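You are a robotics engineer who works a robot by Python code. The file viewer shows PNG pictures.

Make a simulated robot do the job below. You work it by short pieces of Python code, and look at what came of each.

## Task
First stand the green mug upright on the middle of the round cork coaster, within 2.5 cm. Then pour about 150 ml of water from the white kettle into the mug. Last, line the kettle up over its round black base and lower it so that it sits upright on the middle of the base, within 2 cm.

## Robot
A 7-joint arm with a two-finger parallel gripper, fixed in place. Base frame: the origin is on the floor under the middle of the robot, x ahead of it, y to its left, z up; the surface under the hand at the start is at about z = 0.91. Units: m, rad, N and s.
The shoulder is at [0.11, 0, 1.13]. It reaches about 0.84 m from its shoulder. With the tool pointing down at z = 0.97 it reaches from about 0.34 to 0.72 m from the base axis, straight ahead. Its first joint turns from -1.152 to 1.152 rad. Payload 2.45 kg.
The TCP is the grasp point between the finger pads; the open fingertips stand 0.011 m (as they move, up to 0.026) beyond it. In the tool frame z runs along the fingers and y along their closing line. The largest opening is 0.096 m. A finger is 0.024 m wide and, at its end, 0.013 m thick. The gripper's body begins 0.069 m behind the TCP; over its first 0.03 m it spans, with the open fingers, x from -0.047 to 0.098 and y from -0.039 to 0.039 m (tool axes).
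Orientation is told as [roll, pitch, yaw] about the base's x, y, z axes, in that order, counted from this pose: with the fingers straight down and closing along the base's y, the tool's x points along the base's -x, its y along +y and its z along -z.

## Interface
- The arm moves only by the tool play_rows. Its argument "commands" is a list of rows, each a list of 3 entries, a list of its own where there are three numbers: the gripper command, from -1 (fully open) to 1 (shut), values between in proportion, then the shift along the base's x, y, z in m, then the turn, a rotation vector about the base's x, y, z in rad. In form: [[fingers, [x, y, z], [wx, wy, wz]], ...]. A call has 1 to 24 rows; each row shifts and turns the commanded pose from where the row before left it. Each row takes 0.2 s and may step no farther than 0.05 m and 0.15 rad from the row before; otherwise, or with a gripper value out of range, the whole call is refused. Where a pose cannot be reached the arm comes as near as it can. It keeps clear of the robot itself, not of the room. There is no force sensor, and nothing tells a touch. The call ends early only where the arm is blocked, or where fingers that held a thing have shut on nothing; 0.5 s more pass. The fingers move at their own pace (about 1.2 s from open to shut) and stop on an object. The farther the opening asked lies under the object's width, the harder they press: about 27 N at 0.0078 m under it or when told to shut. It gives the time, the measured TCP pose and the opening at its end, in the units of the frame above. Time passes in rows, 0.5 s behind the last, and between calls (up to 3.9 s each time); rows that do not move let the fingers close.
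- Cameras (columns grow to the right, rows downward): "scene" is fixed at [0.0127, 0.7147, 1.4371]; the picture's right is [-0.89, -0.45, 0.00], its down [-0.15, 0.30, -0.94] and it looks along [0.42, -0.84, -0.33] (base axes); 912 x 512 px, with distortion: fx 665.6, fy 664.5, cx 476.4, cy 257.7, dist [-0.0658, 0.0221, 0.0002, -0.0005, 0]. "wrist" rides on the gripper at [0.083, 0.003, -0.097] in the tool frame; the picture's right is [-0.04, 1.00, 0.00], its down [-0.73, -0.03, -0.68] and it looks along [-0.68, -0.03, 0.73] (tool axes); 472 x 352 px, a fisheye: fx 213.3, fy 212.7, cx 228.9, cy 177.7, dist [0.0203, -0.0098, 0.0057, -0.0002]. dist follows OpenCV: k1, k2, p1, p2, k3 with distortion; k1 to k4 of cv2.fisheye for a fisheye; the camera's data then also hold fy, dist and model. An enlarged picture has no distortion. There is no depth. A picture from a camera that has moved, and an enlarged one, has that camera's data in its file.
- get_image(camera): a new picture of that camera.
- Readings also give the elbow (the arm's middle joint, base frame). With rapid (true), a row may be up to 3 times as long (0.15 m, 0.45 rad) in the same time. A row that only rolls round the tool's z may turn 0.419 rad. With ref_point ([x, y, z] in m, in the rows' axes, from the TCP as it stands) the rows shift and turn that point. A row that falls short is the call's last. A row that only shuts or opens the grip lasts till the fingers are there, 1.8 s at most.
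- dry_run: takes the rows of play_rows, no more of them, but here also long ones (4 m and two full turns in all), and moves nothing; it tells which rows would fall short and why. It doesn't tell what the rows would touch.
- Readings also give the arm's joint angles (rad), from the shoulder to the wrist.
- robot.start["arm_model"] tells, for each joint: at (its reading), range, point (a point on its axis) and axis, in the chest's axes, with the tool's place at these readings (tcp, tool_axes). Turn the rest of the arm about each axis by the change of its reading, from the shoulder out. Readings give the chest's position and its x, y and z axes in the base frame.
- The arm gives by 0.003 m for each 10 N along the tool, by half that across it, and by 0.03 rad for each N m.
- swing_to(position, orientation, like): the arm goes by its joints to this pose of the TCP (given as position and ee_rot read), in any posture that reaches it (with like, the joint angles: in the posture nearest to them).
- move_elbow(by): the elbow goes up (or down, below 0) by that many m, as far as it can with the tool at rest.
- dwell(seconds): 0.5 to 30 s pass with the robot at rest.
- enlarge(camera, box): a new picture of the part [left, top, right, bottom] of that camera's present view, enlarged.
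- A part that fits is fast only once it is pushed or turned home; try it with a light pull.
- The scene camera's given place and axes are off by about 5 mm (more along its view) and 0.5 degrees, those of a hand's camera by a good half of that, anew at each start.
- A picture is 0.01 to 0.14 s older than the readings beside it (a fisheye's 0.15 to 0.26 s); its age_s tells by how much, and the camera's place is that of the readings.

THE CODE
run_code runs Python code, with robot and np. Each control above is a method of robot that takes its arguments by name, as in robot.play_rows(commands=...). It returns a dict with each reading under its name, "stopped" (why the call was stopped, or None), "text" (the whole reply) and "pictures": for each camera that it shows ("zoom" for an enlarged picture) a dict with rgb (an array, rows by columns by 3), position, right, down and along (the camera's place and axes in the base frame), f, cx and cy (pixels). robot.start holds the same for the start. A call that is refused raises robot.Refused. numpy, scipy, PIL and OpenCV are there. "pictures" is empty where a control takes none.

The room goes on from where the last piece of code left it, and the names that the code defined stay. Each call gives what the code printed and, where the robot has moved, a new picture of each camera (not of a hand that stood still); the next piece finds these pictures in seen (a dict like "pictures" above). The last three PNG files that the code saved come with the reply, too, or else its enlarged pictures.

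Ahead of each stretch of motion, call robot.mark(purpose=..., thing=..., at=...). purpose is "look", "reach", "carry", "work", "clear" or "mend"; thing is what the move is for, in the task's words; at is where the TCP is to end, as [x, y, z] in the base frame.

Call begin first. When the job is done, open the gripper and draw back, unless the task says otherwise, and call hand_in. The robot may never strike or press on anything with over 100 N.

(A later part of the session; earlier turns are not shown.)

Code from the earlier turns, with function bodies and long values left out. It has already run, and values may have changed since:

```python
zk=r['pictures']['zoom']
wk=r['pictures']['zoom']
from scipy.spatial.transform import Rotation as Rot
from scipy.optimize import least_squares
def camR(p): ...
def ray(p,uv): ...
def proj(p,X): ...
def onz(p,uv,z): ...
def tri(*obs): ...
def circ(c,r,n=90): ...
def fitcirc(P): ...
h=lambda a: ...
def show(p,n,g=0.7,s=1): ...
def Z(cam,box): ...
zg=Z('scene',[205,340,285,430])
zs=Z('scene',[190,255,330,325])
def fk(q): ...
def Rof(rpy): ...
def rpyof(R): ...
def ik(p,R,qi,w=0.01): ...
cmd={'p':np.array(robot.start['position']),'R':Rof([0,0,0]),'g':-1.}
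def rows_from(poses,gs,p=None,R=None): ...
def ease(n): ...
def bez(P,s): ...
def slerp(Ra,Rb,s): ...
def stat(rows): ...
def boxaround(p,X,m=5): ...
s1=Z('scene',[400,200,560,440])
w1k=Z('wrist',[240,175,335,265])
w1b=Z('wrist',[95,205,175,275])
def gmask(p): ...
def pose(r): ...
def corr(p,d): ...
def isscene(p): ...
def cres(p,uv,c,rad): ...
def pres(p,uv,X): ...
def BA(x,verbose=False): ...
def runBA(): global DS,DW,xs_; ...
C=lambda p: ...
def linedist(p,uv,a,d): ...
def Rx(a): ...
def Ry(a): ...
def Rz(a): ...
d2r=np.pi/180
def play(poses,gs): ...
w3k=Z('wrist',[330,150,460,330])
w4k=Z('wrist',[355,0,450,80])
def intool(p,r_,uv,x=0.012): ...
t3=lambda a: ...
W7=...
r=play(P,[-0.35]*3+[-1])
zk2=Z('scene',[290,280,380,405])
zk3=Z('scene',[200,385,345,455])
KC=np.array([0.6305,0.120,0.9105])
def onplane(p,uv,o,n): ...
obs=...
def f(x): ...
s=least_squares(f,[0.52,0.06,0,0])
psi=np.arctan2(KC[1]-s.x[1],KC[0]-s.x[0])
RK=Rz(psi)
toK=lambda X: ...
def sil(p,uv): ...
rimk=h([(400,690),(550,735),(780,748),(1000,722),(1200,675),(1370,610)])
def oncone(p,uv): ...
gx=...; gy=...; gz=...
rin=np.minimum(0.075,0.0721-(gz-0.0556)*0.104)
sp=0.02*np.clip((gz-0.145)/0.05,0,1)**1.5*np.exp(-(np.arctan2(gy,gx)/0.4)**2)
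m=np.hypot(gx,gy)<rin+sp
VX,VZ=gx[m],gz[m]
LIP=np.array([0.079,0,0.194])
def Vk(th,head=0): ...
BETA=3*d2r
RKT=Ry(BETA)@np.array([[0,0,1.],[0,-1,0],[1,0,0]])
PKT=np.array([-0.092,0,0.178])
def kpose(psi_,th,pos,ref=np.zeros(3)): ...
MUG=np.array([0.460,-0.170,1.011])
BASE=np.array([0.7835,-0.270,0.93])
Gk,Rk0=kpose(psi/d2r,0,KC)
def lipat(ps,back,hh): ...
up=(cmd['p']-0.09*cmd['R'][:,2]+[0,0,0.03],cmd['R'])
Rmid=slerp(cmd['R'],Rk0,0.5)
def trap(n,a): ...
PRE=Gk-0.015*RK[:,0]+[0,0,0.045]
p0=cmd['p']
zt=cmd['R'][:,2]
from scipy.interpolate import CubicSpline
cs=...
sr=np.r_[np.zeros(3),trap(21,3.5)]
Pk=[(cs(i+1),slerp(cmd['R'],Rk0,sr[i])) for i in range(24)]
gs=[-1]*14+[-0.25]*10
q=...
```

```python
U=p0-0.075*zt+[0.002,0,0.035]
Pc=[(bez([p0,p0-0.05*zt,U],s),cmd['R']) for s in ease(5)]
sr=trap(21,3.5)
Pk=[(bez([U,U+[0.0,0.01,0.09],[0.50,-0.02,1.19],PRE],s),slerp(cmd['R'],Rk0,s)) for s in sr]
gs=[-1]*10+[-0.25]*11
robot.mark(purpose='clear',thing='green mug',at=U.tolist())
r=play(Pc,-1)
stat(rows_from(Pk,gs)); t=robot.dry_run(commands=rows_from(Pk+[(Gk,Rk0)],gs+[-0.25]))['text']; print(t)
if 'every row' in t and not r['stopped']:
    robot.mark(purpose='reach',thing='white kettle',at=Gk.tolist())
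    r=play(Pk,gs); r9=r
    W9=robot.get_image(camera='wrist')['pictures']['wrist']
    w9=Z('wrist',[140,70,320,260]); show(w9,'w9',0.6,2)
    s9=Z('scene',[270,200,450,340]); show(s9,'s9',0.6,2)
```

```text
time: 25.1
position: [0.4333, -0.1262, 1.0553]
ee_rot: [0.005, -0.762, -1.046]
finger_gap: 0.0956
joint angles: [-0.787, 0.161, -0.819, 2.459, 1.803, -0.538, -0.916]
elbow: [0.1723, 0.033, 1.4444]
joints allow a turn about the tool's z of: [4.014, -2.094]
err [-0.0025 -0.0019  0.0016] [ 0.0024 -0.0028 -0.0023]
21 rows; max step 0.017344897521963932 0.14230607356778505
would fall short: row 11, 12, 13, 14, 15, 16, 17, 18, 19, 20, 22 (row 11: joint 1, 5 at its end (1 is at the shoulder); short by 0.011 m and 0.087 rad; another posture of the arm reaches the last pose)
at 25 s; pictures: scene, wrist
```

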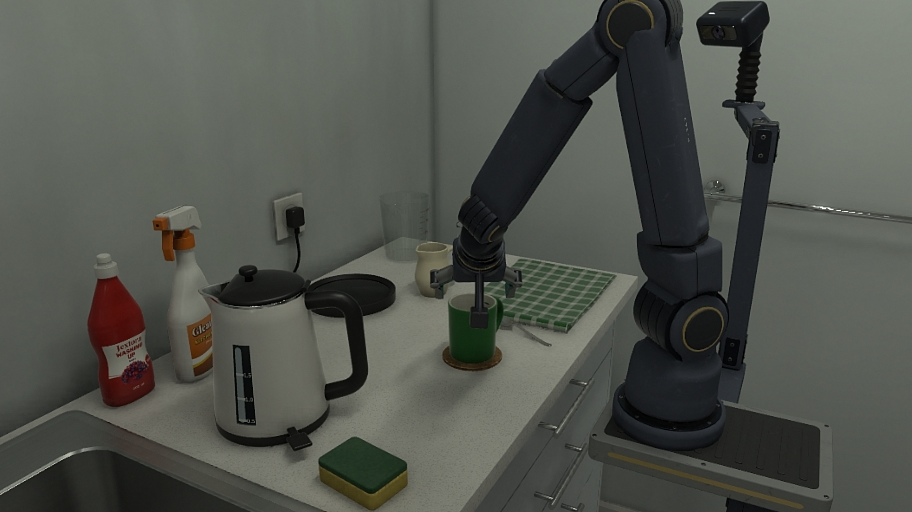

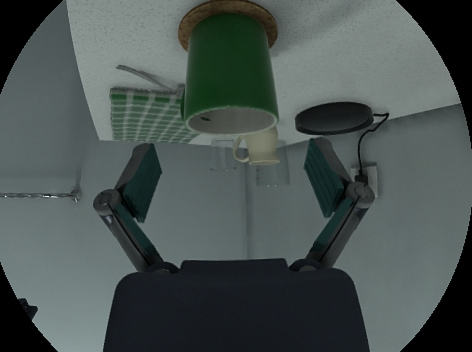

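```python
r9=r; W9=seen['wrist']
w9m=Z('wrist',[170,0,290,140]); show(w9m,'w9m',0.6,2)
w9b=Z('wrist',[288,90,395,150]); show(w9b,'w9b',0.6,2)
s9m=Z('scene',[430,280,520,380]); show(s9m,'s9m',0.7,1)
qc=np.array(r['joint angles'])
qA,e=ik(PRE,Rk0,np.array([-0.5,0.4,-0.8,2.53,2.48,1.55,0.49])); print(qA,e)
PJ=[]
for s in np.linspace(0,1,23)[1:]:
    p_,R_,pts=fk(qc+(qA-qc)*s); PJ.append((p_,R_)); print(round(s,2),p_,R_[:,2],p_+R_@[0.083,0,-0.097],toK(p_))
stat(rows_from(PJ,-1)); print(robot.dry_run(commands=rows_from(PJ+[(Gk,Rk0)],-1))['text'])
```

```text
[-0.5492  0.456  -0.786   2.5274  2.4678  1.5011  0.4206] 1.3007612943741601e-05
0.05 [ 0.4377 -0.1122  1.0415] [ 0.3668 -0.5296 -0.7648] [ 0.3761 -0.0024  1.0627] [-0.2816 -0.1086  0.131 ]
0.09 [ 0.4415 -0.0988  1.0308] [ 0.3842 -0.4601 -0.8004] [0.3824 0.0103 1.0609] [-0.2717 -0.0988  0.1203]
0.14 [ 0.4456 -0.085   1.0217] [ 0.4031 -0.3887 -0.8285] [0.3889 0.0225 1.0607] [-0.2614 -0.0887  0.1112]
0.18 [ 0.45   -0.071   1.0143] [ 0.4239 -0.316  -0.8488] [0.3957 0.0341 1.0623] [-0.2507 -0.0786  0.1038]
0.23 [ 0.4548 -0.0569  1.0086] [ 0.4465 -0.243  -0.8612] [0.4026 0.0447 1.0655] [-0.2397 -0.0687  0.0981]
0.27 [ 0.46   -0.043   1.0047] [ 0.471  -0.1703 -0.8656] [0.4095 0.0543 1.0701] [-0.2284 -0.059   0.0942]
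0.32 [ 0.4654 -0.0293  1.0024] [ 0.4973 -0.0988 -0.862 ] [0.4165 0.0627 1.0762] [-0.2169 -0.0498  0.0919]
0.36 [ 0.4712 -0.0161  1.0019] [ 0.5252 -0.0291 -0.8505] [0.4233 0.0697 1.0835] [-0.2054 -0.041   0.0914]
0.41 [ 0.4773 -0.0034  1.0031] [ 0.5547  0.0379 -0.8312] [0.43   0.0753 1.0918] [-0.1939 -0.033   0.0926]
0.45 [0.4836 0.0085 1.0059] [ 0.5853  0.1017 -0.8044] [0.4364 0.0793 1.1011] [-0.1827 -0.0256  0.0954]
0.5 [0.49   0.0196 1.0103] [ 0.6167  0.1617 -0.7704] [0.4423 0.0817 1.1111] [-0.1717 -0.0191  0.0998]
0.55 [0.4964 0.0297 1.0162] [ 0.6485  0.2173 -0.7295] [0.4477 0.0826 1.1216] [-0.1611 -0.0134  0.1057]
0.59 [0.5028 0.0387 1.0235] [ 0.6803  0.2682 -0.6821] [0.4525 0.082  1.1325] [-0.1512 -0.0086  0.113 ]
0.64 [0.5089 0.0467 1.0321] [ 0.7114  0.314  -0.6288] [0.4566 0.0799 1.1436] [-0.1419 -0.0047  0.1216]
0.68 [0.5148 0.0534 1.0419] [ 0.7414  0.3544 -0.5699] [0.4598 0.0763 1.1548] [-0.1335 -0.0017  0.1314]
0.73 [0.5203 0.059  1.0527] [ 0.7697  0.3894 -0.506 ] [0.4622 0.0715 1.1657] [-0.126   0.0005  0.1422]
0.77 [0.5251 0.0633 1.0646] [ 0.7956  0.4188 -0.4377] [0.4636 0.0654 1.1764] [-0.1196  0.0019  0.1541]
0.82 [0.5294 0.0664 1.0773] [ 0.8188  0.4427 -0.3656] [0.4641 0.0583 1.1867] [-0.1144  0.0026  0.1668]
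0.86 [0.5328 0.0684 1.0906] [ 0.8384  0.4612 -0.2904] [0.4636 0.0504 1.1964] [-0.1105  0.0026  0.1801]
0.91 [0.5353 0.0692 1.1046] [ 0.8541  0.4746 -0.2127] [0.4622 0.0416 1.2055] [-0.1079  0.0021  0.1941]
0.95 [0.5368 0.069  1.1189] [ 0.8654  0.4832 -0.1331] [0.4597 0.0323 1.2139] [-0.1067  0.0012  0.2084]
1.0 [0.5371 0.0678 1.1335] [ 0.8717  0.4873 -0.0523] [0.4563 0.0226 1.2215] [-0.107 -0.     0.223]
22 rows; max step 0.0175658660960561 0.12091501913088573
every row is in reach
at 25 s; pictures: scene, wrist, w9m.png, w9b.png, s9m.png
```

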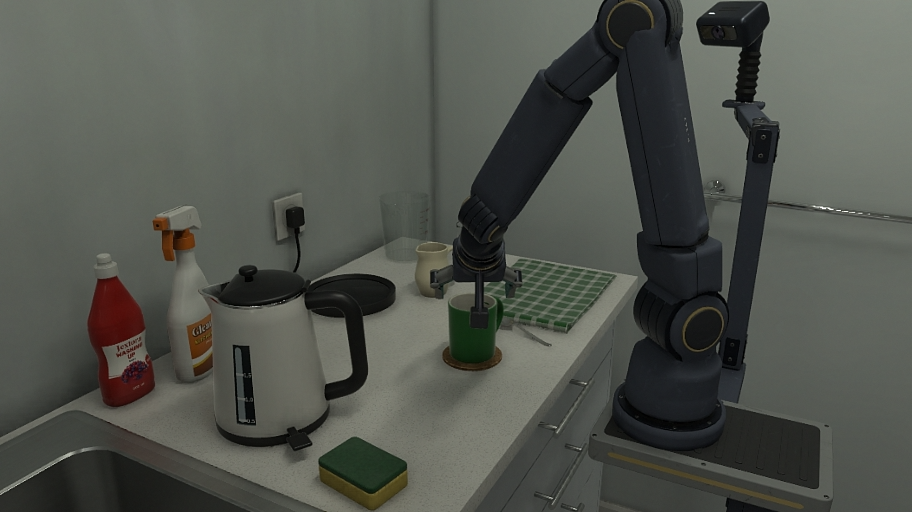

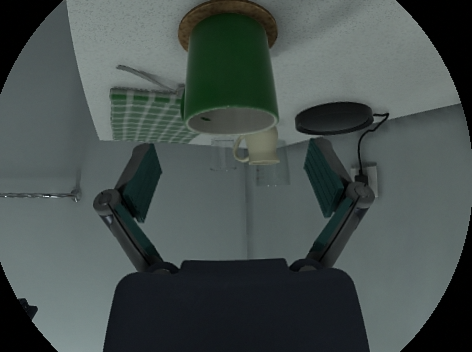

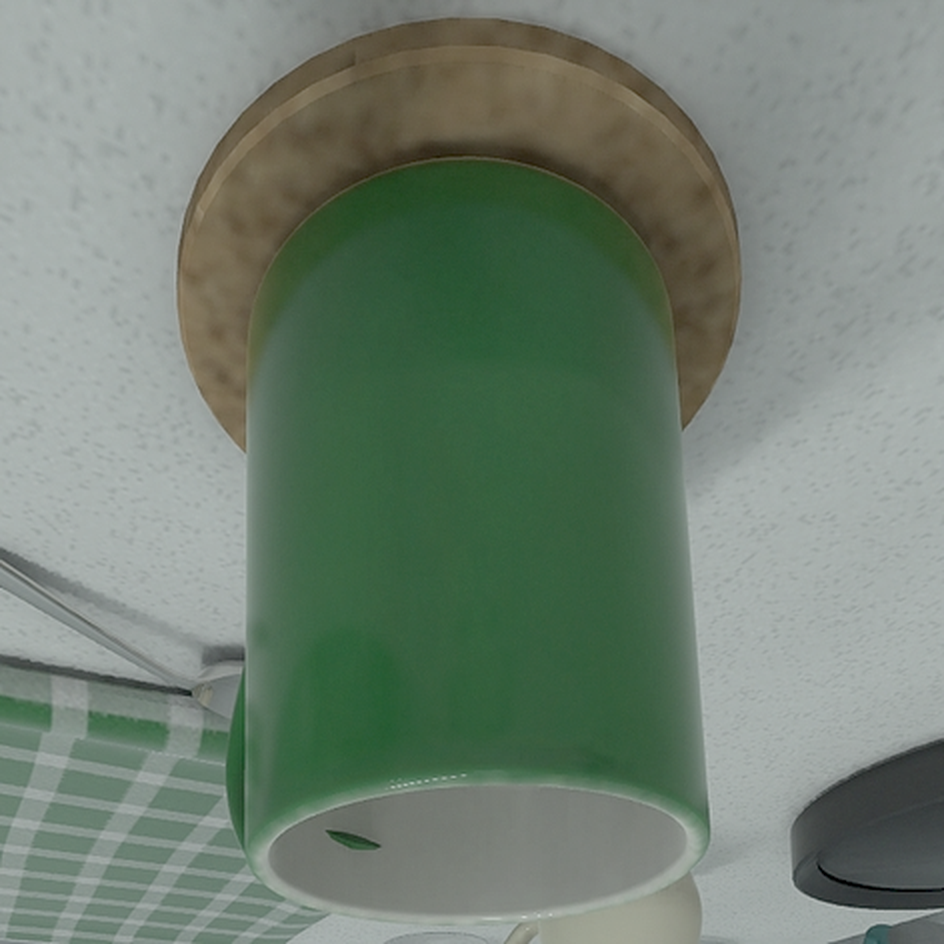

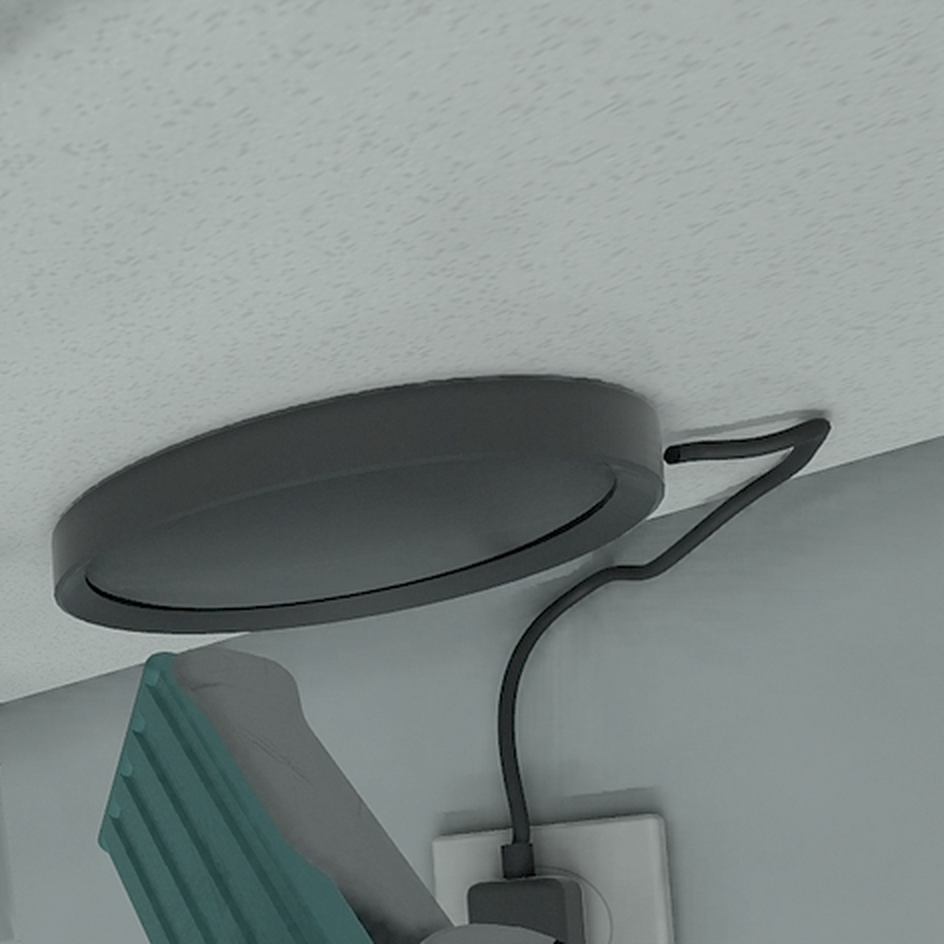

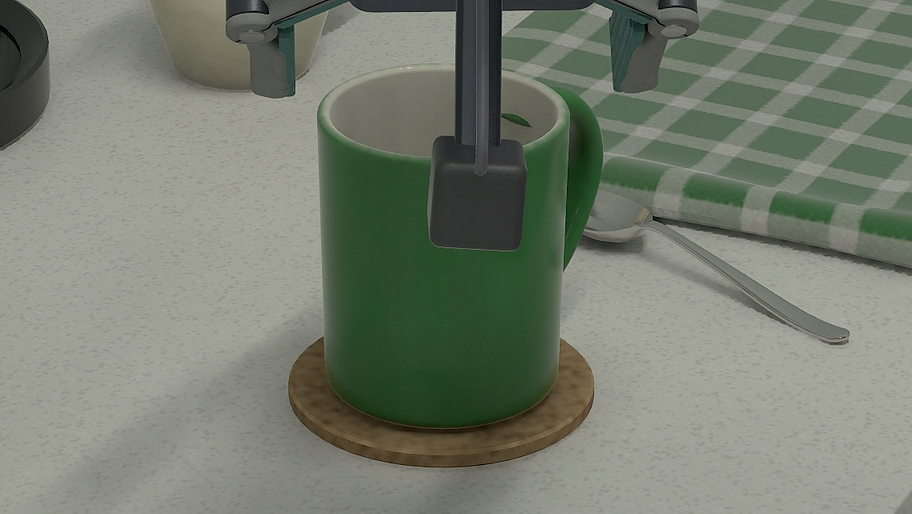

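```python
sr=trap(22,3.0); PJ=[]; q=qc.copy()
for s in sr:
    ql=qc+(qA-qc)*s; tgt=bez([cmd['p'],cmd['p']+[0.01,0.04,0.05],[0.49,0.0,1.16],PRE],s)
    sol=least_squares(lambda x:np.r_[(fk(np.r_[x,ql[4:]])[0]-tgt)*10,0.02*(x[[0,2]]-ql[[0,2]])],q[:4]); q=np.r_[sol.x,ql[4:]]
    p_,R_,pts=fk(q); PJ.append((tgt,R_)); print(round(s,2),tgt,q.round(2),R_[:,2],tgt+R_@[0.083,0,-0.097],toK(tgt))
PJ[-1]=(PRE,Rk0)
stat(rows_from(PJ,-1)); print(robot.dry_run(commands=rows_from(PJ+[(Gk,Rk0)],-1))['text'])
print(robot.dry_run(commands=rows_from(PJ+[kpose(-25,0,BASE)],-1))['text'])
print(robot.dry_run(commands=rows_from(PJ+[(PRE,Rk0@Rz(1.5)),(PRE,Rk0@Rz(-1.5))],-1))['text'])
```

```text
0.01 [ 0.4362 -0.1228  1.0555] [-0.78  0.13 -0.82  2.46  1.81 -0.51 -0.9 ] [ 0.3681 -0.5655 -0.7381] [ 0.3732 -0.0129  1.0713] [-0.2881 -0.1171  0.145 ]
0.04 [ 0.4372 -0.1191  1.0599] [-0.76  0.05 -0.84  2.47  1.83 -0.45 -0.86] [ 0.4088 -0.487  -0.7719] [ 0.3776 -0.0089  1.0845] [-0.2854 -0.1144  0.1494]
0.09 [ 0.4392 -0.1128  1.067 ] [-0.73 -0.05 -0.86  2.48  1.86 -0.36 -0.8 ] [ 0.475  -0.3712 -0.7979] [ 0.3832 -0.0045  1.1048] [-0.2806 -0.1098  0.1565]
0.14 [ 0.4419 -0.1052  1.0747] [-0.69 -0.13 -0.87  2.5   1.9  -0.25 -0.73] [ 0.5458 -0.2584 -0.7971] [ 0.3881 -0.0014  1.1259] [-0.2745 -0.1045  0.1642]
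0.19 [ 0.445  -0.097   1.0824] [-0.66 -0.19 -0.89  2.52  1.93 -0.15 -0.66] [ 0.6103 -0.1622 -0.7754] [0.3917 0.0006 1.1452] [-0.2678 -0.0989  0.1719]
0.24 [ 0.4486 -0.0883  1.0899] [-0.64 -0.22 -0.9   2.53  1.96 -0.04 -0.59] [ 0.6672 -0.0808 -0.7405] [0.3947 0.0018 1.1625] [-0.2604 -0.0931  0.1794]
0.29 [ 0.4527 -0.0791  1.0972] [-0.61 -0.24 -0.91  2.55  2.    0.06 -0.52] [ 0.7164 -0.0114 -0.6976] [0.3973 0.0027 1.178 ] [-0.2524 -0.087   0.1867]
0.35 [ 0.4571 -0.0695  1.1041] [-0.59 -0.24 -0.91  2.56  2.03  0.17 -0.45] [ 0.7583  0.048  -0.6501] [0.3996 0.0035 1.1916] [-0.2438 -0.0808  0.1936]
0.4 [ 0.4619 -0.0595  1.1107] [-0.58 -0.23 -0.92  2.58  2.07  0.27 -0.39] [ 0.7935  0.0996 -0.6004] [0.4019 0.0043 1.2036] [-0.2348 -0.0744  0.2002]
0.45 [ 0.4671 -0.0492  1.1167] [-0.57 -0.2  -0.92  2.59  2.1   0.38 -0.32] [ 0.8226  0.145  -0.5498] [0.4044 0.0051 1.2138] [-0.2253 -0.068   0.2062]
0.5 [ 0.4725 -0.0387  1.1223] [-0.56 -0.17 -0.91  2.6   2.14  0.48 -0.25] [ 0.8463  0.1855 -0.4994] [0.4071 0.0062 1.2223] [-0.2153 -0.0614  0.2118]
0.55 [ 0.4783 -0.0279  1.1272] [-0.55 -0.13 -0.91  2.61  2.17  0.59 -0.18] [ 0.8651  0.2222 -0.4497] [0.4101 0.0074 1.2293] [-0.205  -0.0548  0.2167]
0.6 [ 0.4843 -0.0169  1.1315] [-0.55 -0.08 -0.9   2.61  2.2   0.69 -0.11] [ 0.8796  0.2562 -0.4009] [0.4136 0.0088 1.2346] [-0.1944 -0.0482  0.221 ]
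0.65 [ 0.4906 -0.0059  1.135 ] [-0.54 -0.03 -0.89  2.62  2.24  0.8  -0.04] [ 0.8901  0.2881 -0.3532] [0.4174 0.0103 1.2383] [-0.1835 -0.0416  0.2245]
0.71 [0.4971 0.0053 1.1377] [-0.54  0.03 -0.87  2.61  2.27  0.9   0.03] [ 0.897   0.3185 -0.3066] [0.4217 0.012  1.2405] [-0.1724 -0.035   0.2272]
0.76 [0.5038 0.0165 1.1395] [-0.54  0.09 -0.86  2.61  2.31  1.01  0.1 ] [ 0.9004  0.348  -0.261 ] [0.4266 0.0138 1.2411] [-0.1611 -0.0285  0.229 ]
0.81 [0.5107 0.0276 1.1402] [-0.54  0.16 -0.84  2.6   2.34  1.11  0.17] [ 0.9006  0.377  -0.2161] [0.4319 0.0157 1.24  ] [-0.1497 -0.0222  0.2297]
0.86 [0.5177 0.0387 1.14  ] [-0.54  0.23 -0.83  2.59  2.38  1.22  0.23] [ 0.8976  0.406  -0.1718] [0.4378 0.0177 1.2373] [-0.1381 -0.0159  0.2295]
0.91 [0.5248 0.0496 1.1386] [-0.55  0.31 -0.81  2.57  2.41  1.32  0.3 ] [ 0.8912  0.4353 -0.1277] [0.4442 0.0196 1.2329] [-0.1266 -0.0099  0.2281]
0.96 [0.5313 0.0593 1.1364] [-0.55  0.39 -0.8   2.55  2.44  1.42  0.37] [ 0.8823  0.4624 -0.0879] [0.4504 0.0212 1.2275] [-0.1162 -0.0046  0.2259]
0.99 [0.5354 0.0653 1.1344] [-0.55  0.44 -0.79  2.53  2.46  1.48  0.4 ] [ 0.875   0.48   -0.0628] [0.4546 0.0222 1.2233] [-0.1097 -0.0013  0.2239]
1.0 [0.5371 0.0678 1.1335] [-0.55  0.46 -0.79  2.53  2.47  1.5   0.42] [ 0.8716  0.4873 -0.0523] [0.4563 0.0226 1.2215] [-0.107  0.     0.223]
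22 rows; max step 0.013219094664295671 0.23154915877325896
would fall short: row 9, 10, 11, 12, 13, 14, 15, 16, 17, 18, 19 (row 9: joint 4 at its end (1 is at the shoulder); short by 0.012 m and 0.14 rad; another posture of the arm reaches the last pose)
would fall short: row 9, 10, 11, 12, 13, 14, 15, 16, 17, 18, 19, 23 (row 9: joint 4 at its end (1 is at the shoulder); short by 0.012 m and 0.14 rad; another posture of the arm reaches the last pose)
would fall short: row 9, 10, 11, 12, 13, 14, 15, 16, 17, 18, 19 (row 9: joint 4 at its end (1 is at the shoulder); short by 0.012 m and 0.14 rad; another posture of the arm reaches the last pose)
at 25 s; pictures: scene, wrist
```

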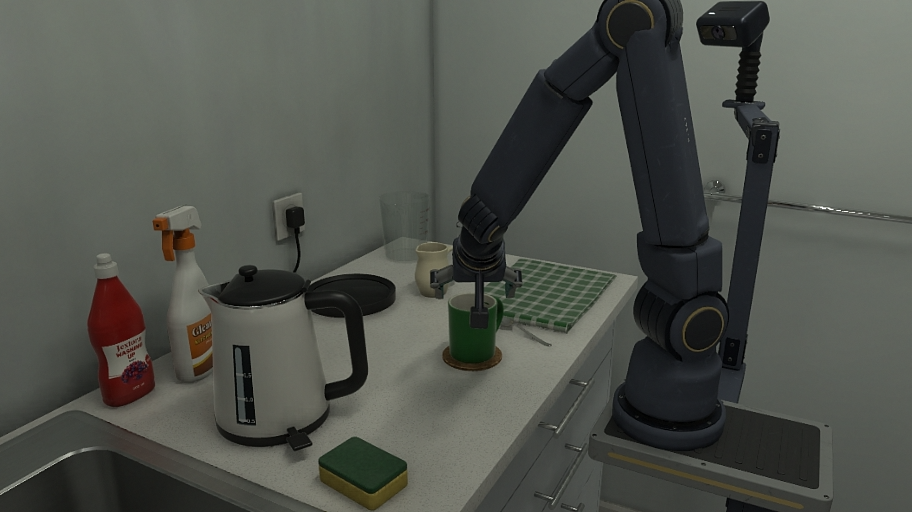

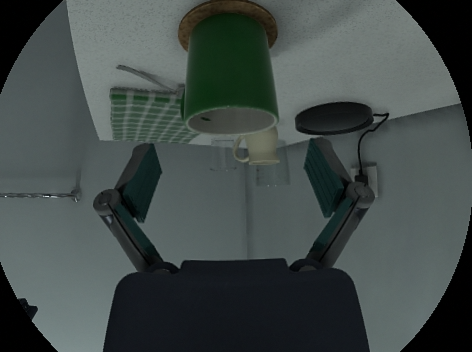

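```python
def resample(poses,n,a=3.0,wp=0.04,wr=0.14):
    d=[0]+[np.hypot(np.linalg.norm(b[0]-a_[0])/wp,np.linalg.norm(Rot.from_matrix(b[1]@a_[1].T).as_rotvec())/wr) for a_,b in zip(poses[:-1],poses[1:])]
    c=np.cumsum(d); out=[]
    for s in trap(n,a)*c[-1]:
        i=min(max(np.searchsorted(c,s),1),len(c)-1); f_=min(1,(s-c[i-1])/max(c[i]-c[i-1],1e-12))
        out.append((poses[i-1][0]*(1-f_)+poses[i][0]*f_,slerp(poses[i-1][1],poses[i][1],f_)))
    return out
D=[(cmd['p'],cmd['R'])]; q=qc.copy()
for k,s in enumerate(np.linspace(0,1,41)[1:]):
    ql=qc+(qA-qc)*s; tgt=bez([cmd['p'],cmd['p']+[0.03,0.04,0.04],[0.52,-0.01,1.16],PRE],s)
    sol=least_squares(lambda x:np.r_[(fk(np.r_[x,ql[4:]])[0]-tgt)*10,0.02*(x[[0,2]]-ql[[0,2]])],q[:4]); q=np.r_[sol.x,ql[4:]]
    p_,R_,pts=fk(q); D.append((tgt,R_))
    if k%4==3: print(round(s,2),tgt,q.round(2),toK(tgt))
D[-1]=(PRE,Rk0)
PJ=resample(D,22,3.0)
stat(rows_from(PJ,-1)); print(robot.dry_run(commands=rows_from(PJ+[(Gk,Rk0)],-1))['text'])
print(robot.dry_run(commands=rows_from(PJ+[kpose(-25,0,BASE)],-1))['text'])
print(robot.dry_run(commands=rows_from(PJ+[(PRE,Rk0@Rz(1.5)),(PRE,Rk0@Rz(-1.5))],-1))['text'])
```

```text
0.1 [ 0.4454 -0.1113  1.0664] [-0.72 -0.02 -0.86  2.47  1.87 -0.33 -0.78] [-0.2744 -0.1116  0.1559]
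0.2 [ 0.4562 -0.0964  1.0799] [-0.67 -0.12 -0.88  2.49  1.94 -0.13 -0.65] [-0.2578 -0.1039  0.1694]
0.3 [ 0.4677 -0.0799  1.0936] [-0.62 -0.15 -0.9   2.5   2.    0.07 -0.52] [-0.2397 -0.095   0.1831]
0.4 [ 0.4795 -0.0618  1.1067] [-0.59 -0.13 -0.91  2.52  2.07  0.28 -0.38] [-0.2205 -0.085   0.1962]
0.5 [ 0.4913 -0.0424  1.1185] [-0.57 -0.08 -0.9   2.54  2.14  0.48 -0.25] [-0.2008 -0.0738  0.208 ]
0.6 [ 0.5027 -0.0219  1.1284] [-0.55 -0.01 -0.89  2.55  2.2   0.69 -0.11] [-0.1808 -0.0615  0.2179]
0.7 [ 0.5133 -0.0005  1.1355] [-0.54  0.08 -0.87  2.56  2.27  0.89  0.02] [-0.161 -0.048  0.225]
0.8 [0.5229 0.0218 1.1392] [-0.54  0.19 -0.85  2.56  2.33  1.09  0.15] [-0.1419 -0.0332  0.2287]
0.9 [0.5309 0.0446 1.1388] [-0.54  0.32 -0.82  2.55  2.4   1.3   0.29] [-0.1237 -0.0172  0.2283]
1.0 [0.5371 0.0678 1.1335] [-0.55  0.46 -0.79  2.53  2.47  1.5   0.42] [-0.107  0.     0.223]
22 rows; max step 0.017736843868511463 0.14264735149430674
every row is in reach
would fall short: row 23 (row 23: joint 5 at its end (1 is at the shoulder); short by 0.132 m and 0.367 rad; another posture of the arm reaches the last pose)
every row is in reach
at 25 s; pictures: scene, wrist
```

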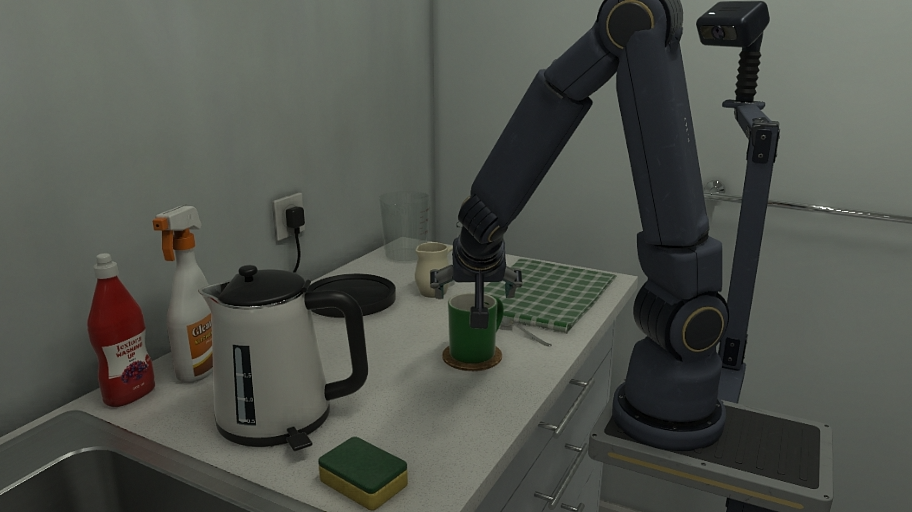

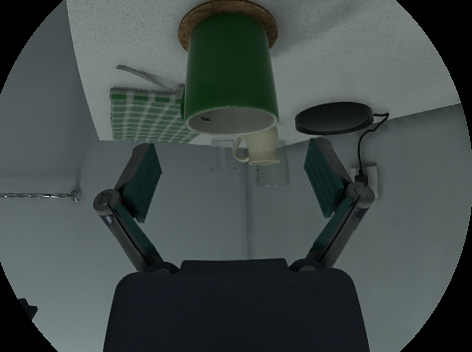

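```python
PJ2=[(p_+[0,0,0.012*np.sin(np.pi*((i+1)/22)**2)],R_) for i,(p_,R_) in enumerate(PJ)]
gs=[-1]*3+[-0.1]*19
t=robot.dry_run(commands=rows_from(PJ2+[kpose(-25,0,BASE)],gs+[0]))['text']; print(t)
if 'short: row 23 (row 23: joint 5' in t:
    robot.mark(purpose='reach',thing='white kettle',at=Gk.tolist())
    r=play(PJ2,gs); r10=r
    W10=robot.get_image(camera='wrist')['pictures']['wrist']
    w10=Z('wrist',[140,60,320,260]); show(w10,'w10',0.6,2)
    s10=Z('scene',[270,215,430,335]); show(s10,'s10',0.6,2)
```

```text
would fall short: row 23 (row 23: joint 5 at its end (1 is at the shoulder); short by 0.138 m and 0.384 rad; another posture of the arm reaches the last pose)
time: 29.8
position: [0.5353, 0.0662, 1.1343]
ee_rot: [-0.014, 1.513, -2.646]
finger_gap: 0.0527
joint angles: [-0.625, 0.483, -0.876, 2.536, 2.471, 1.527, 0.459]
elbow: [0.2574, 0.0797, 1.4087]
joints allow a turn about the tool's z of: [2.793, -4.189]
err [-0.0018 -0.0016  0.0008] [-0.0019  0.0051 -0.0002]
at 30 s; pictures: scene, wrist, w10.png, s10.png
```

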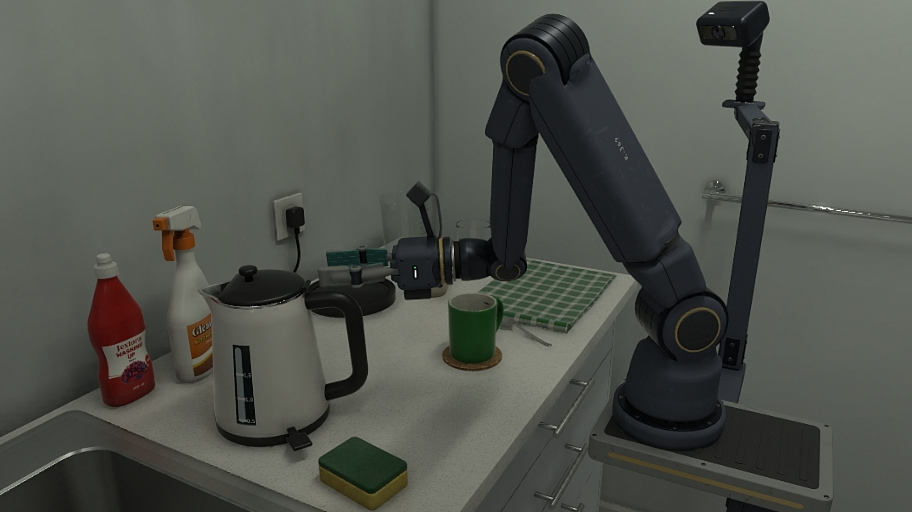

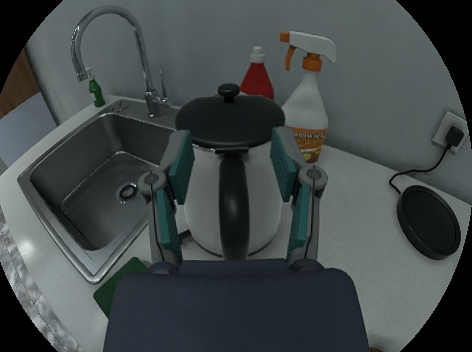

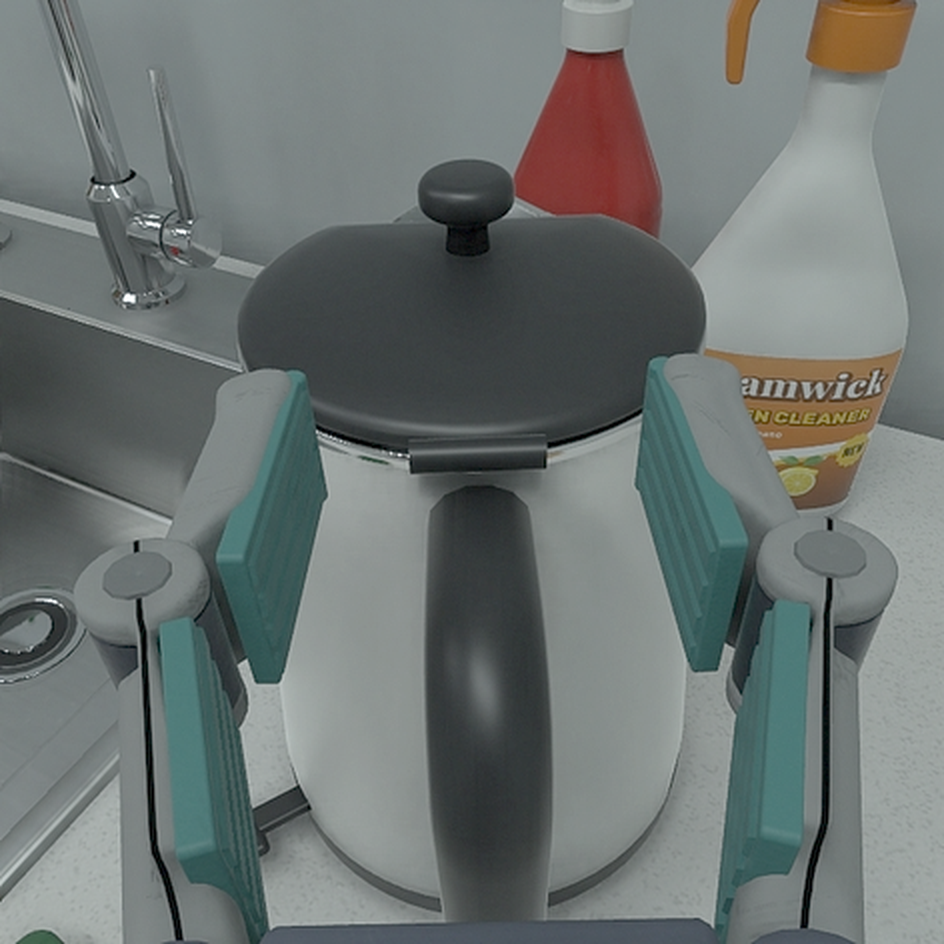

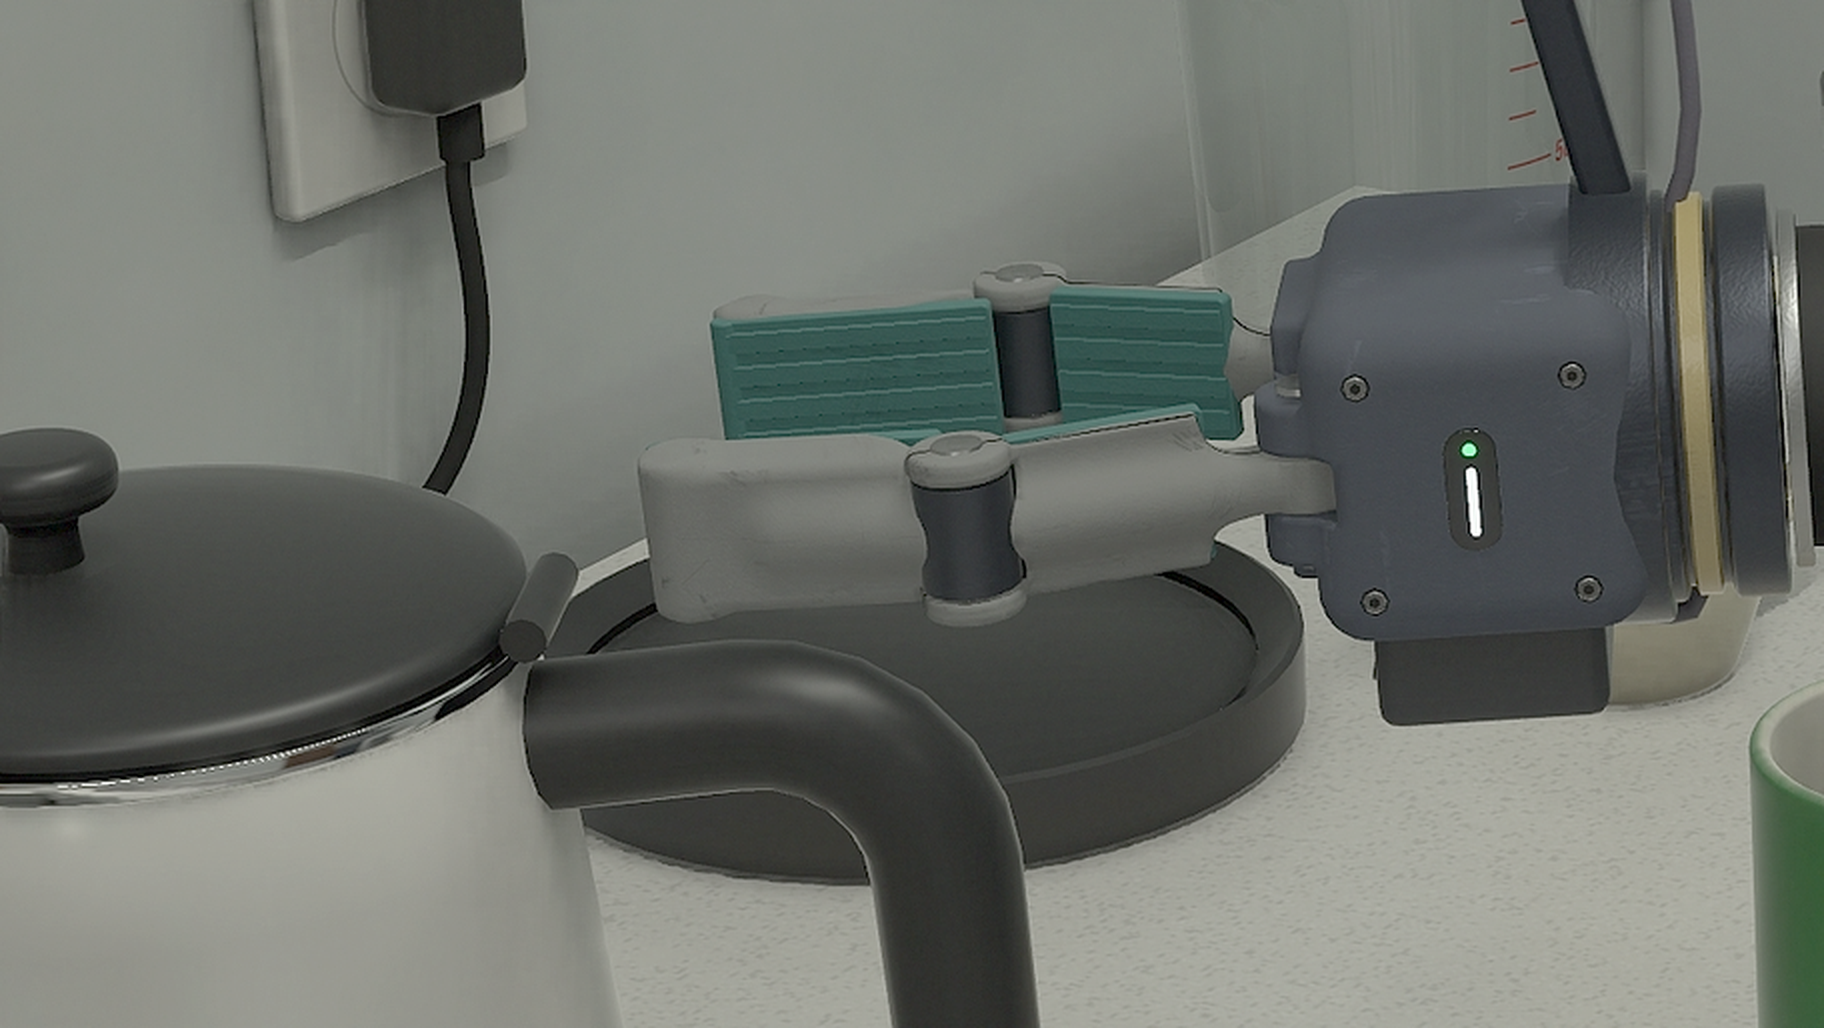

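```python
print('tcp K',toK(np.array(r10['position'])))
a,e=tri((C(w10),h((648,362))),(C(s10),h((714,326)))); print('right pad tip top',toK(a),e)
a,e=tri((C(w10),h((718,548))),(C(s10),h((989,305)))); print('right pad root top',toK(a),e)
a,e=tri((C(w10),h((829,553))),(C(s10),h((1020,272)))); print('right pin',toK(a),e)
a,e=tri((C(w10),h((141,574))),(C(s10),h((960,444)))); print('left pin',toK(a),e)
a,e=tri((C(w10),h((410,459))),(C(s10),h((524,641)))); print('hinge l',toK(a),e)
a,e=tri((C(w10),h((547,455))),(C(s10),h((557,573)))); print('hinge r',toK(a),e)
a,e=tri((C(w10),h((466,192))),(C(zs),h((761,263)))); print('knob',toK(a),e)
print('handle',toK(onz(C(w10),h([(428,530),(533,527),(424,700),(551,697)]),KC[2]+0.180)))
w10b=Z('wrist',[385,165,470,270]); show(w10b,'w10b',0.6,2)
s10m=Z('scene',[430,280,520,380]); show(s10m,'s10m',0.7,2)
```

```text
tcp K [-0.1093 -0.0005  0.2238]
right pad tip top [-0.087  -0.0264  0.2355] [0.0002, 0.0002]
right pad root top [-0.1302 -0.028   0.238 ] [0.0003, 0.0003]
right pin [-0.1337 -0.0394  0.2399] [0.0001, 0.0001]
left pin [-0.1336  0.0392  0.2394] [0.0002, 0.0002]
hinge l [-0.0626  0.0147  0.1988] [0.0004, 0.0004]
hinge r [-0.0624 -0.0134  0.1987] [0.0007, 0.0007]
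knob [0.012  0.0022 0.2218] [0.0005, 0.0005]
handle [[-0.0648  0.0124  0.18  ]
 [-0.0649 -0.0105  0.18  ]
 [-0.1099  0.0118  0.18  ]
 [-0.11   -0.0114  0.18  ]]
at 30 s; pictures: w10b.png, s10m.png
```

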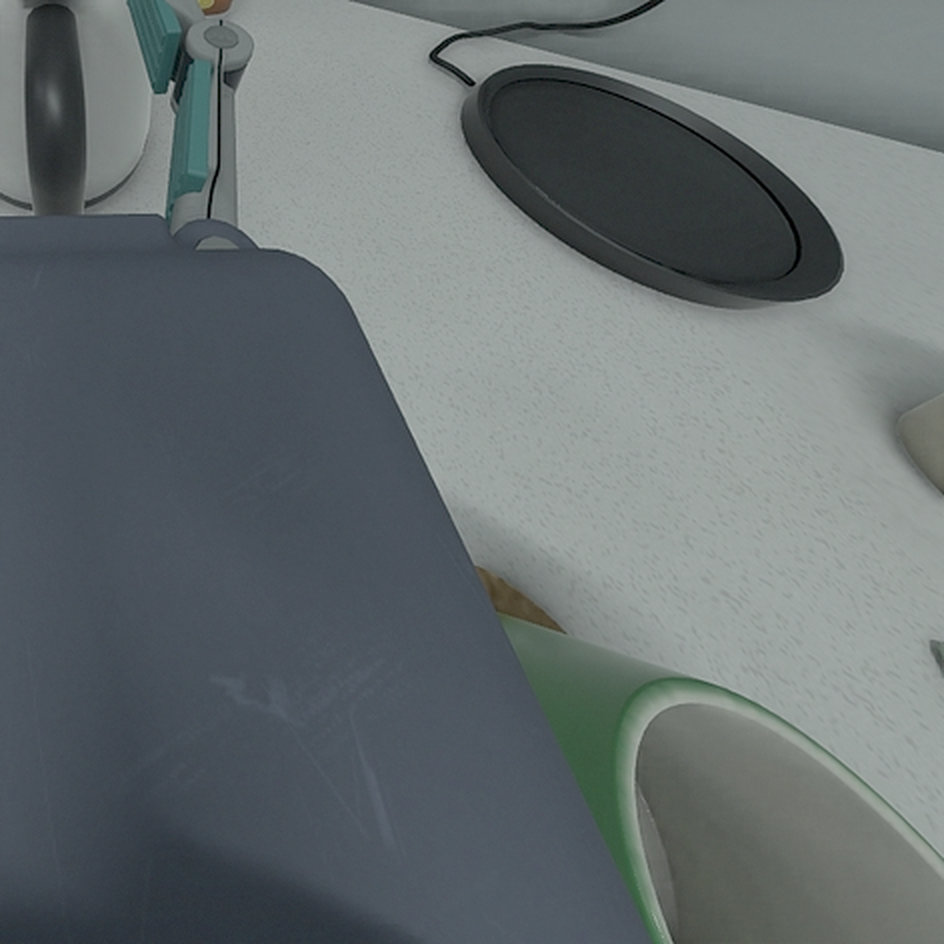

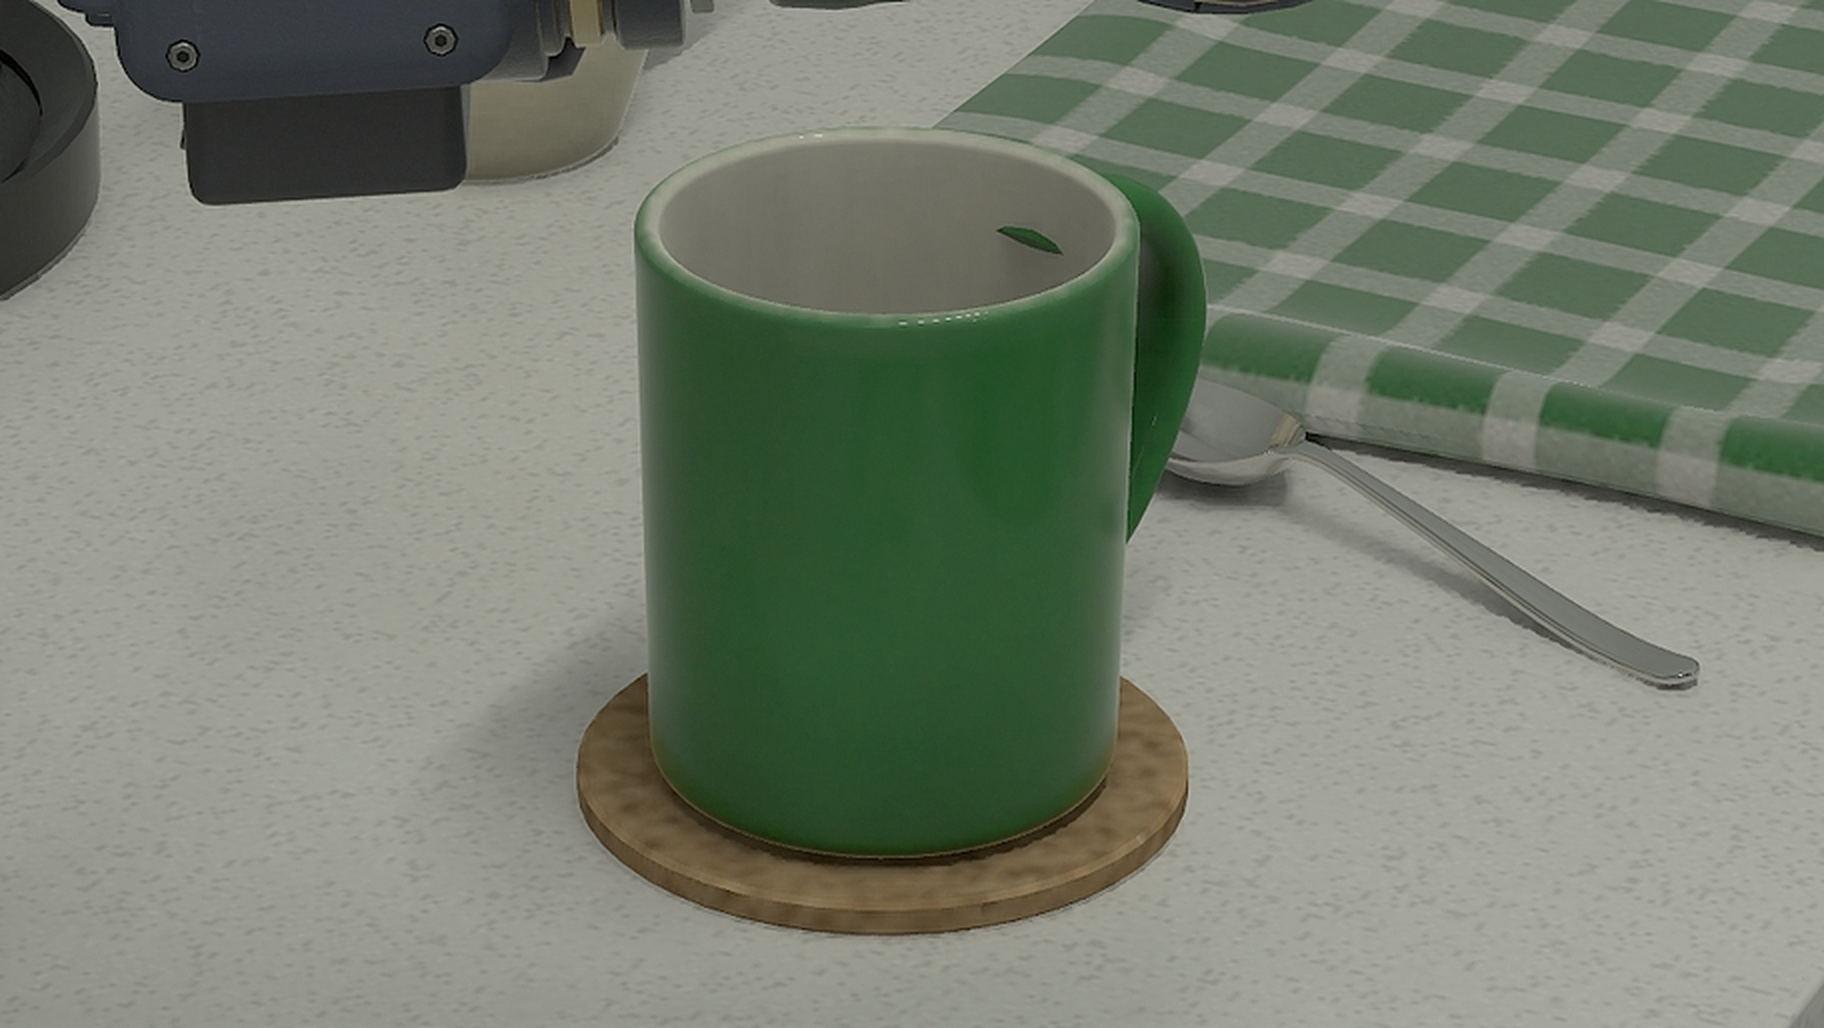

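```python
PKT=np.array([-0.0875,0.0005,0.176]); Gk,Rk0=kpose(psi/d2r,0,KC)
robot.mark(purpose='reach',thing='white kettle',at=Gk.tolist())
P=[(bez([cmd['p'],Gk-0.015*RK[:,0]+[0,0,0.008],Gk],s),Rk0) for s in ease(5)]+[(Gk,Rk0)]
r=play(P,[-0.1]*5+[1]); r11=r
W11=robot.get_image(camera='wrist')['pictures']['wrist']
KB=[130,0,330,260]
w11=Z('wrist',KB); show(w11,'w11',0.6,2)
s11=Z('scene',[270,250,430,370]); show(s11,'s11',0.6,2)
```

```text
time: 32.5
position: [0.5549, 0.0757, 1.0873]
ee_rot: [0.021, 1.52, -2.613]
finger_gap: 0.024
joint angles: [-0.562, 0.71, -0.745, 2.468, 2.621, 1.665, 0.447]
elbow: [0.3111, 0.103, 1.3625]
joints allow a turn about the tool's z of: [3.665, -3.84]
err [ 0.001  -0.002   0.0008] [-0.0002 -0.0019 -0.0022]
at 33 s; pictures: scene, wrist, w11.png, s11.png
```

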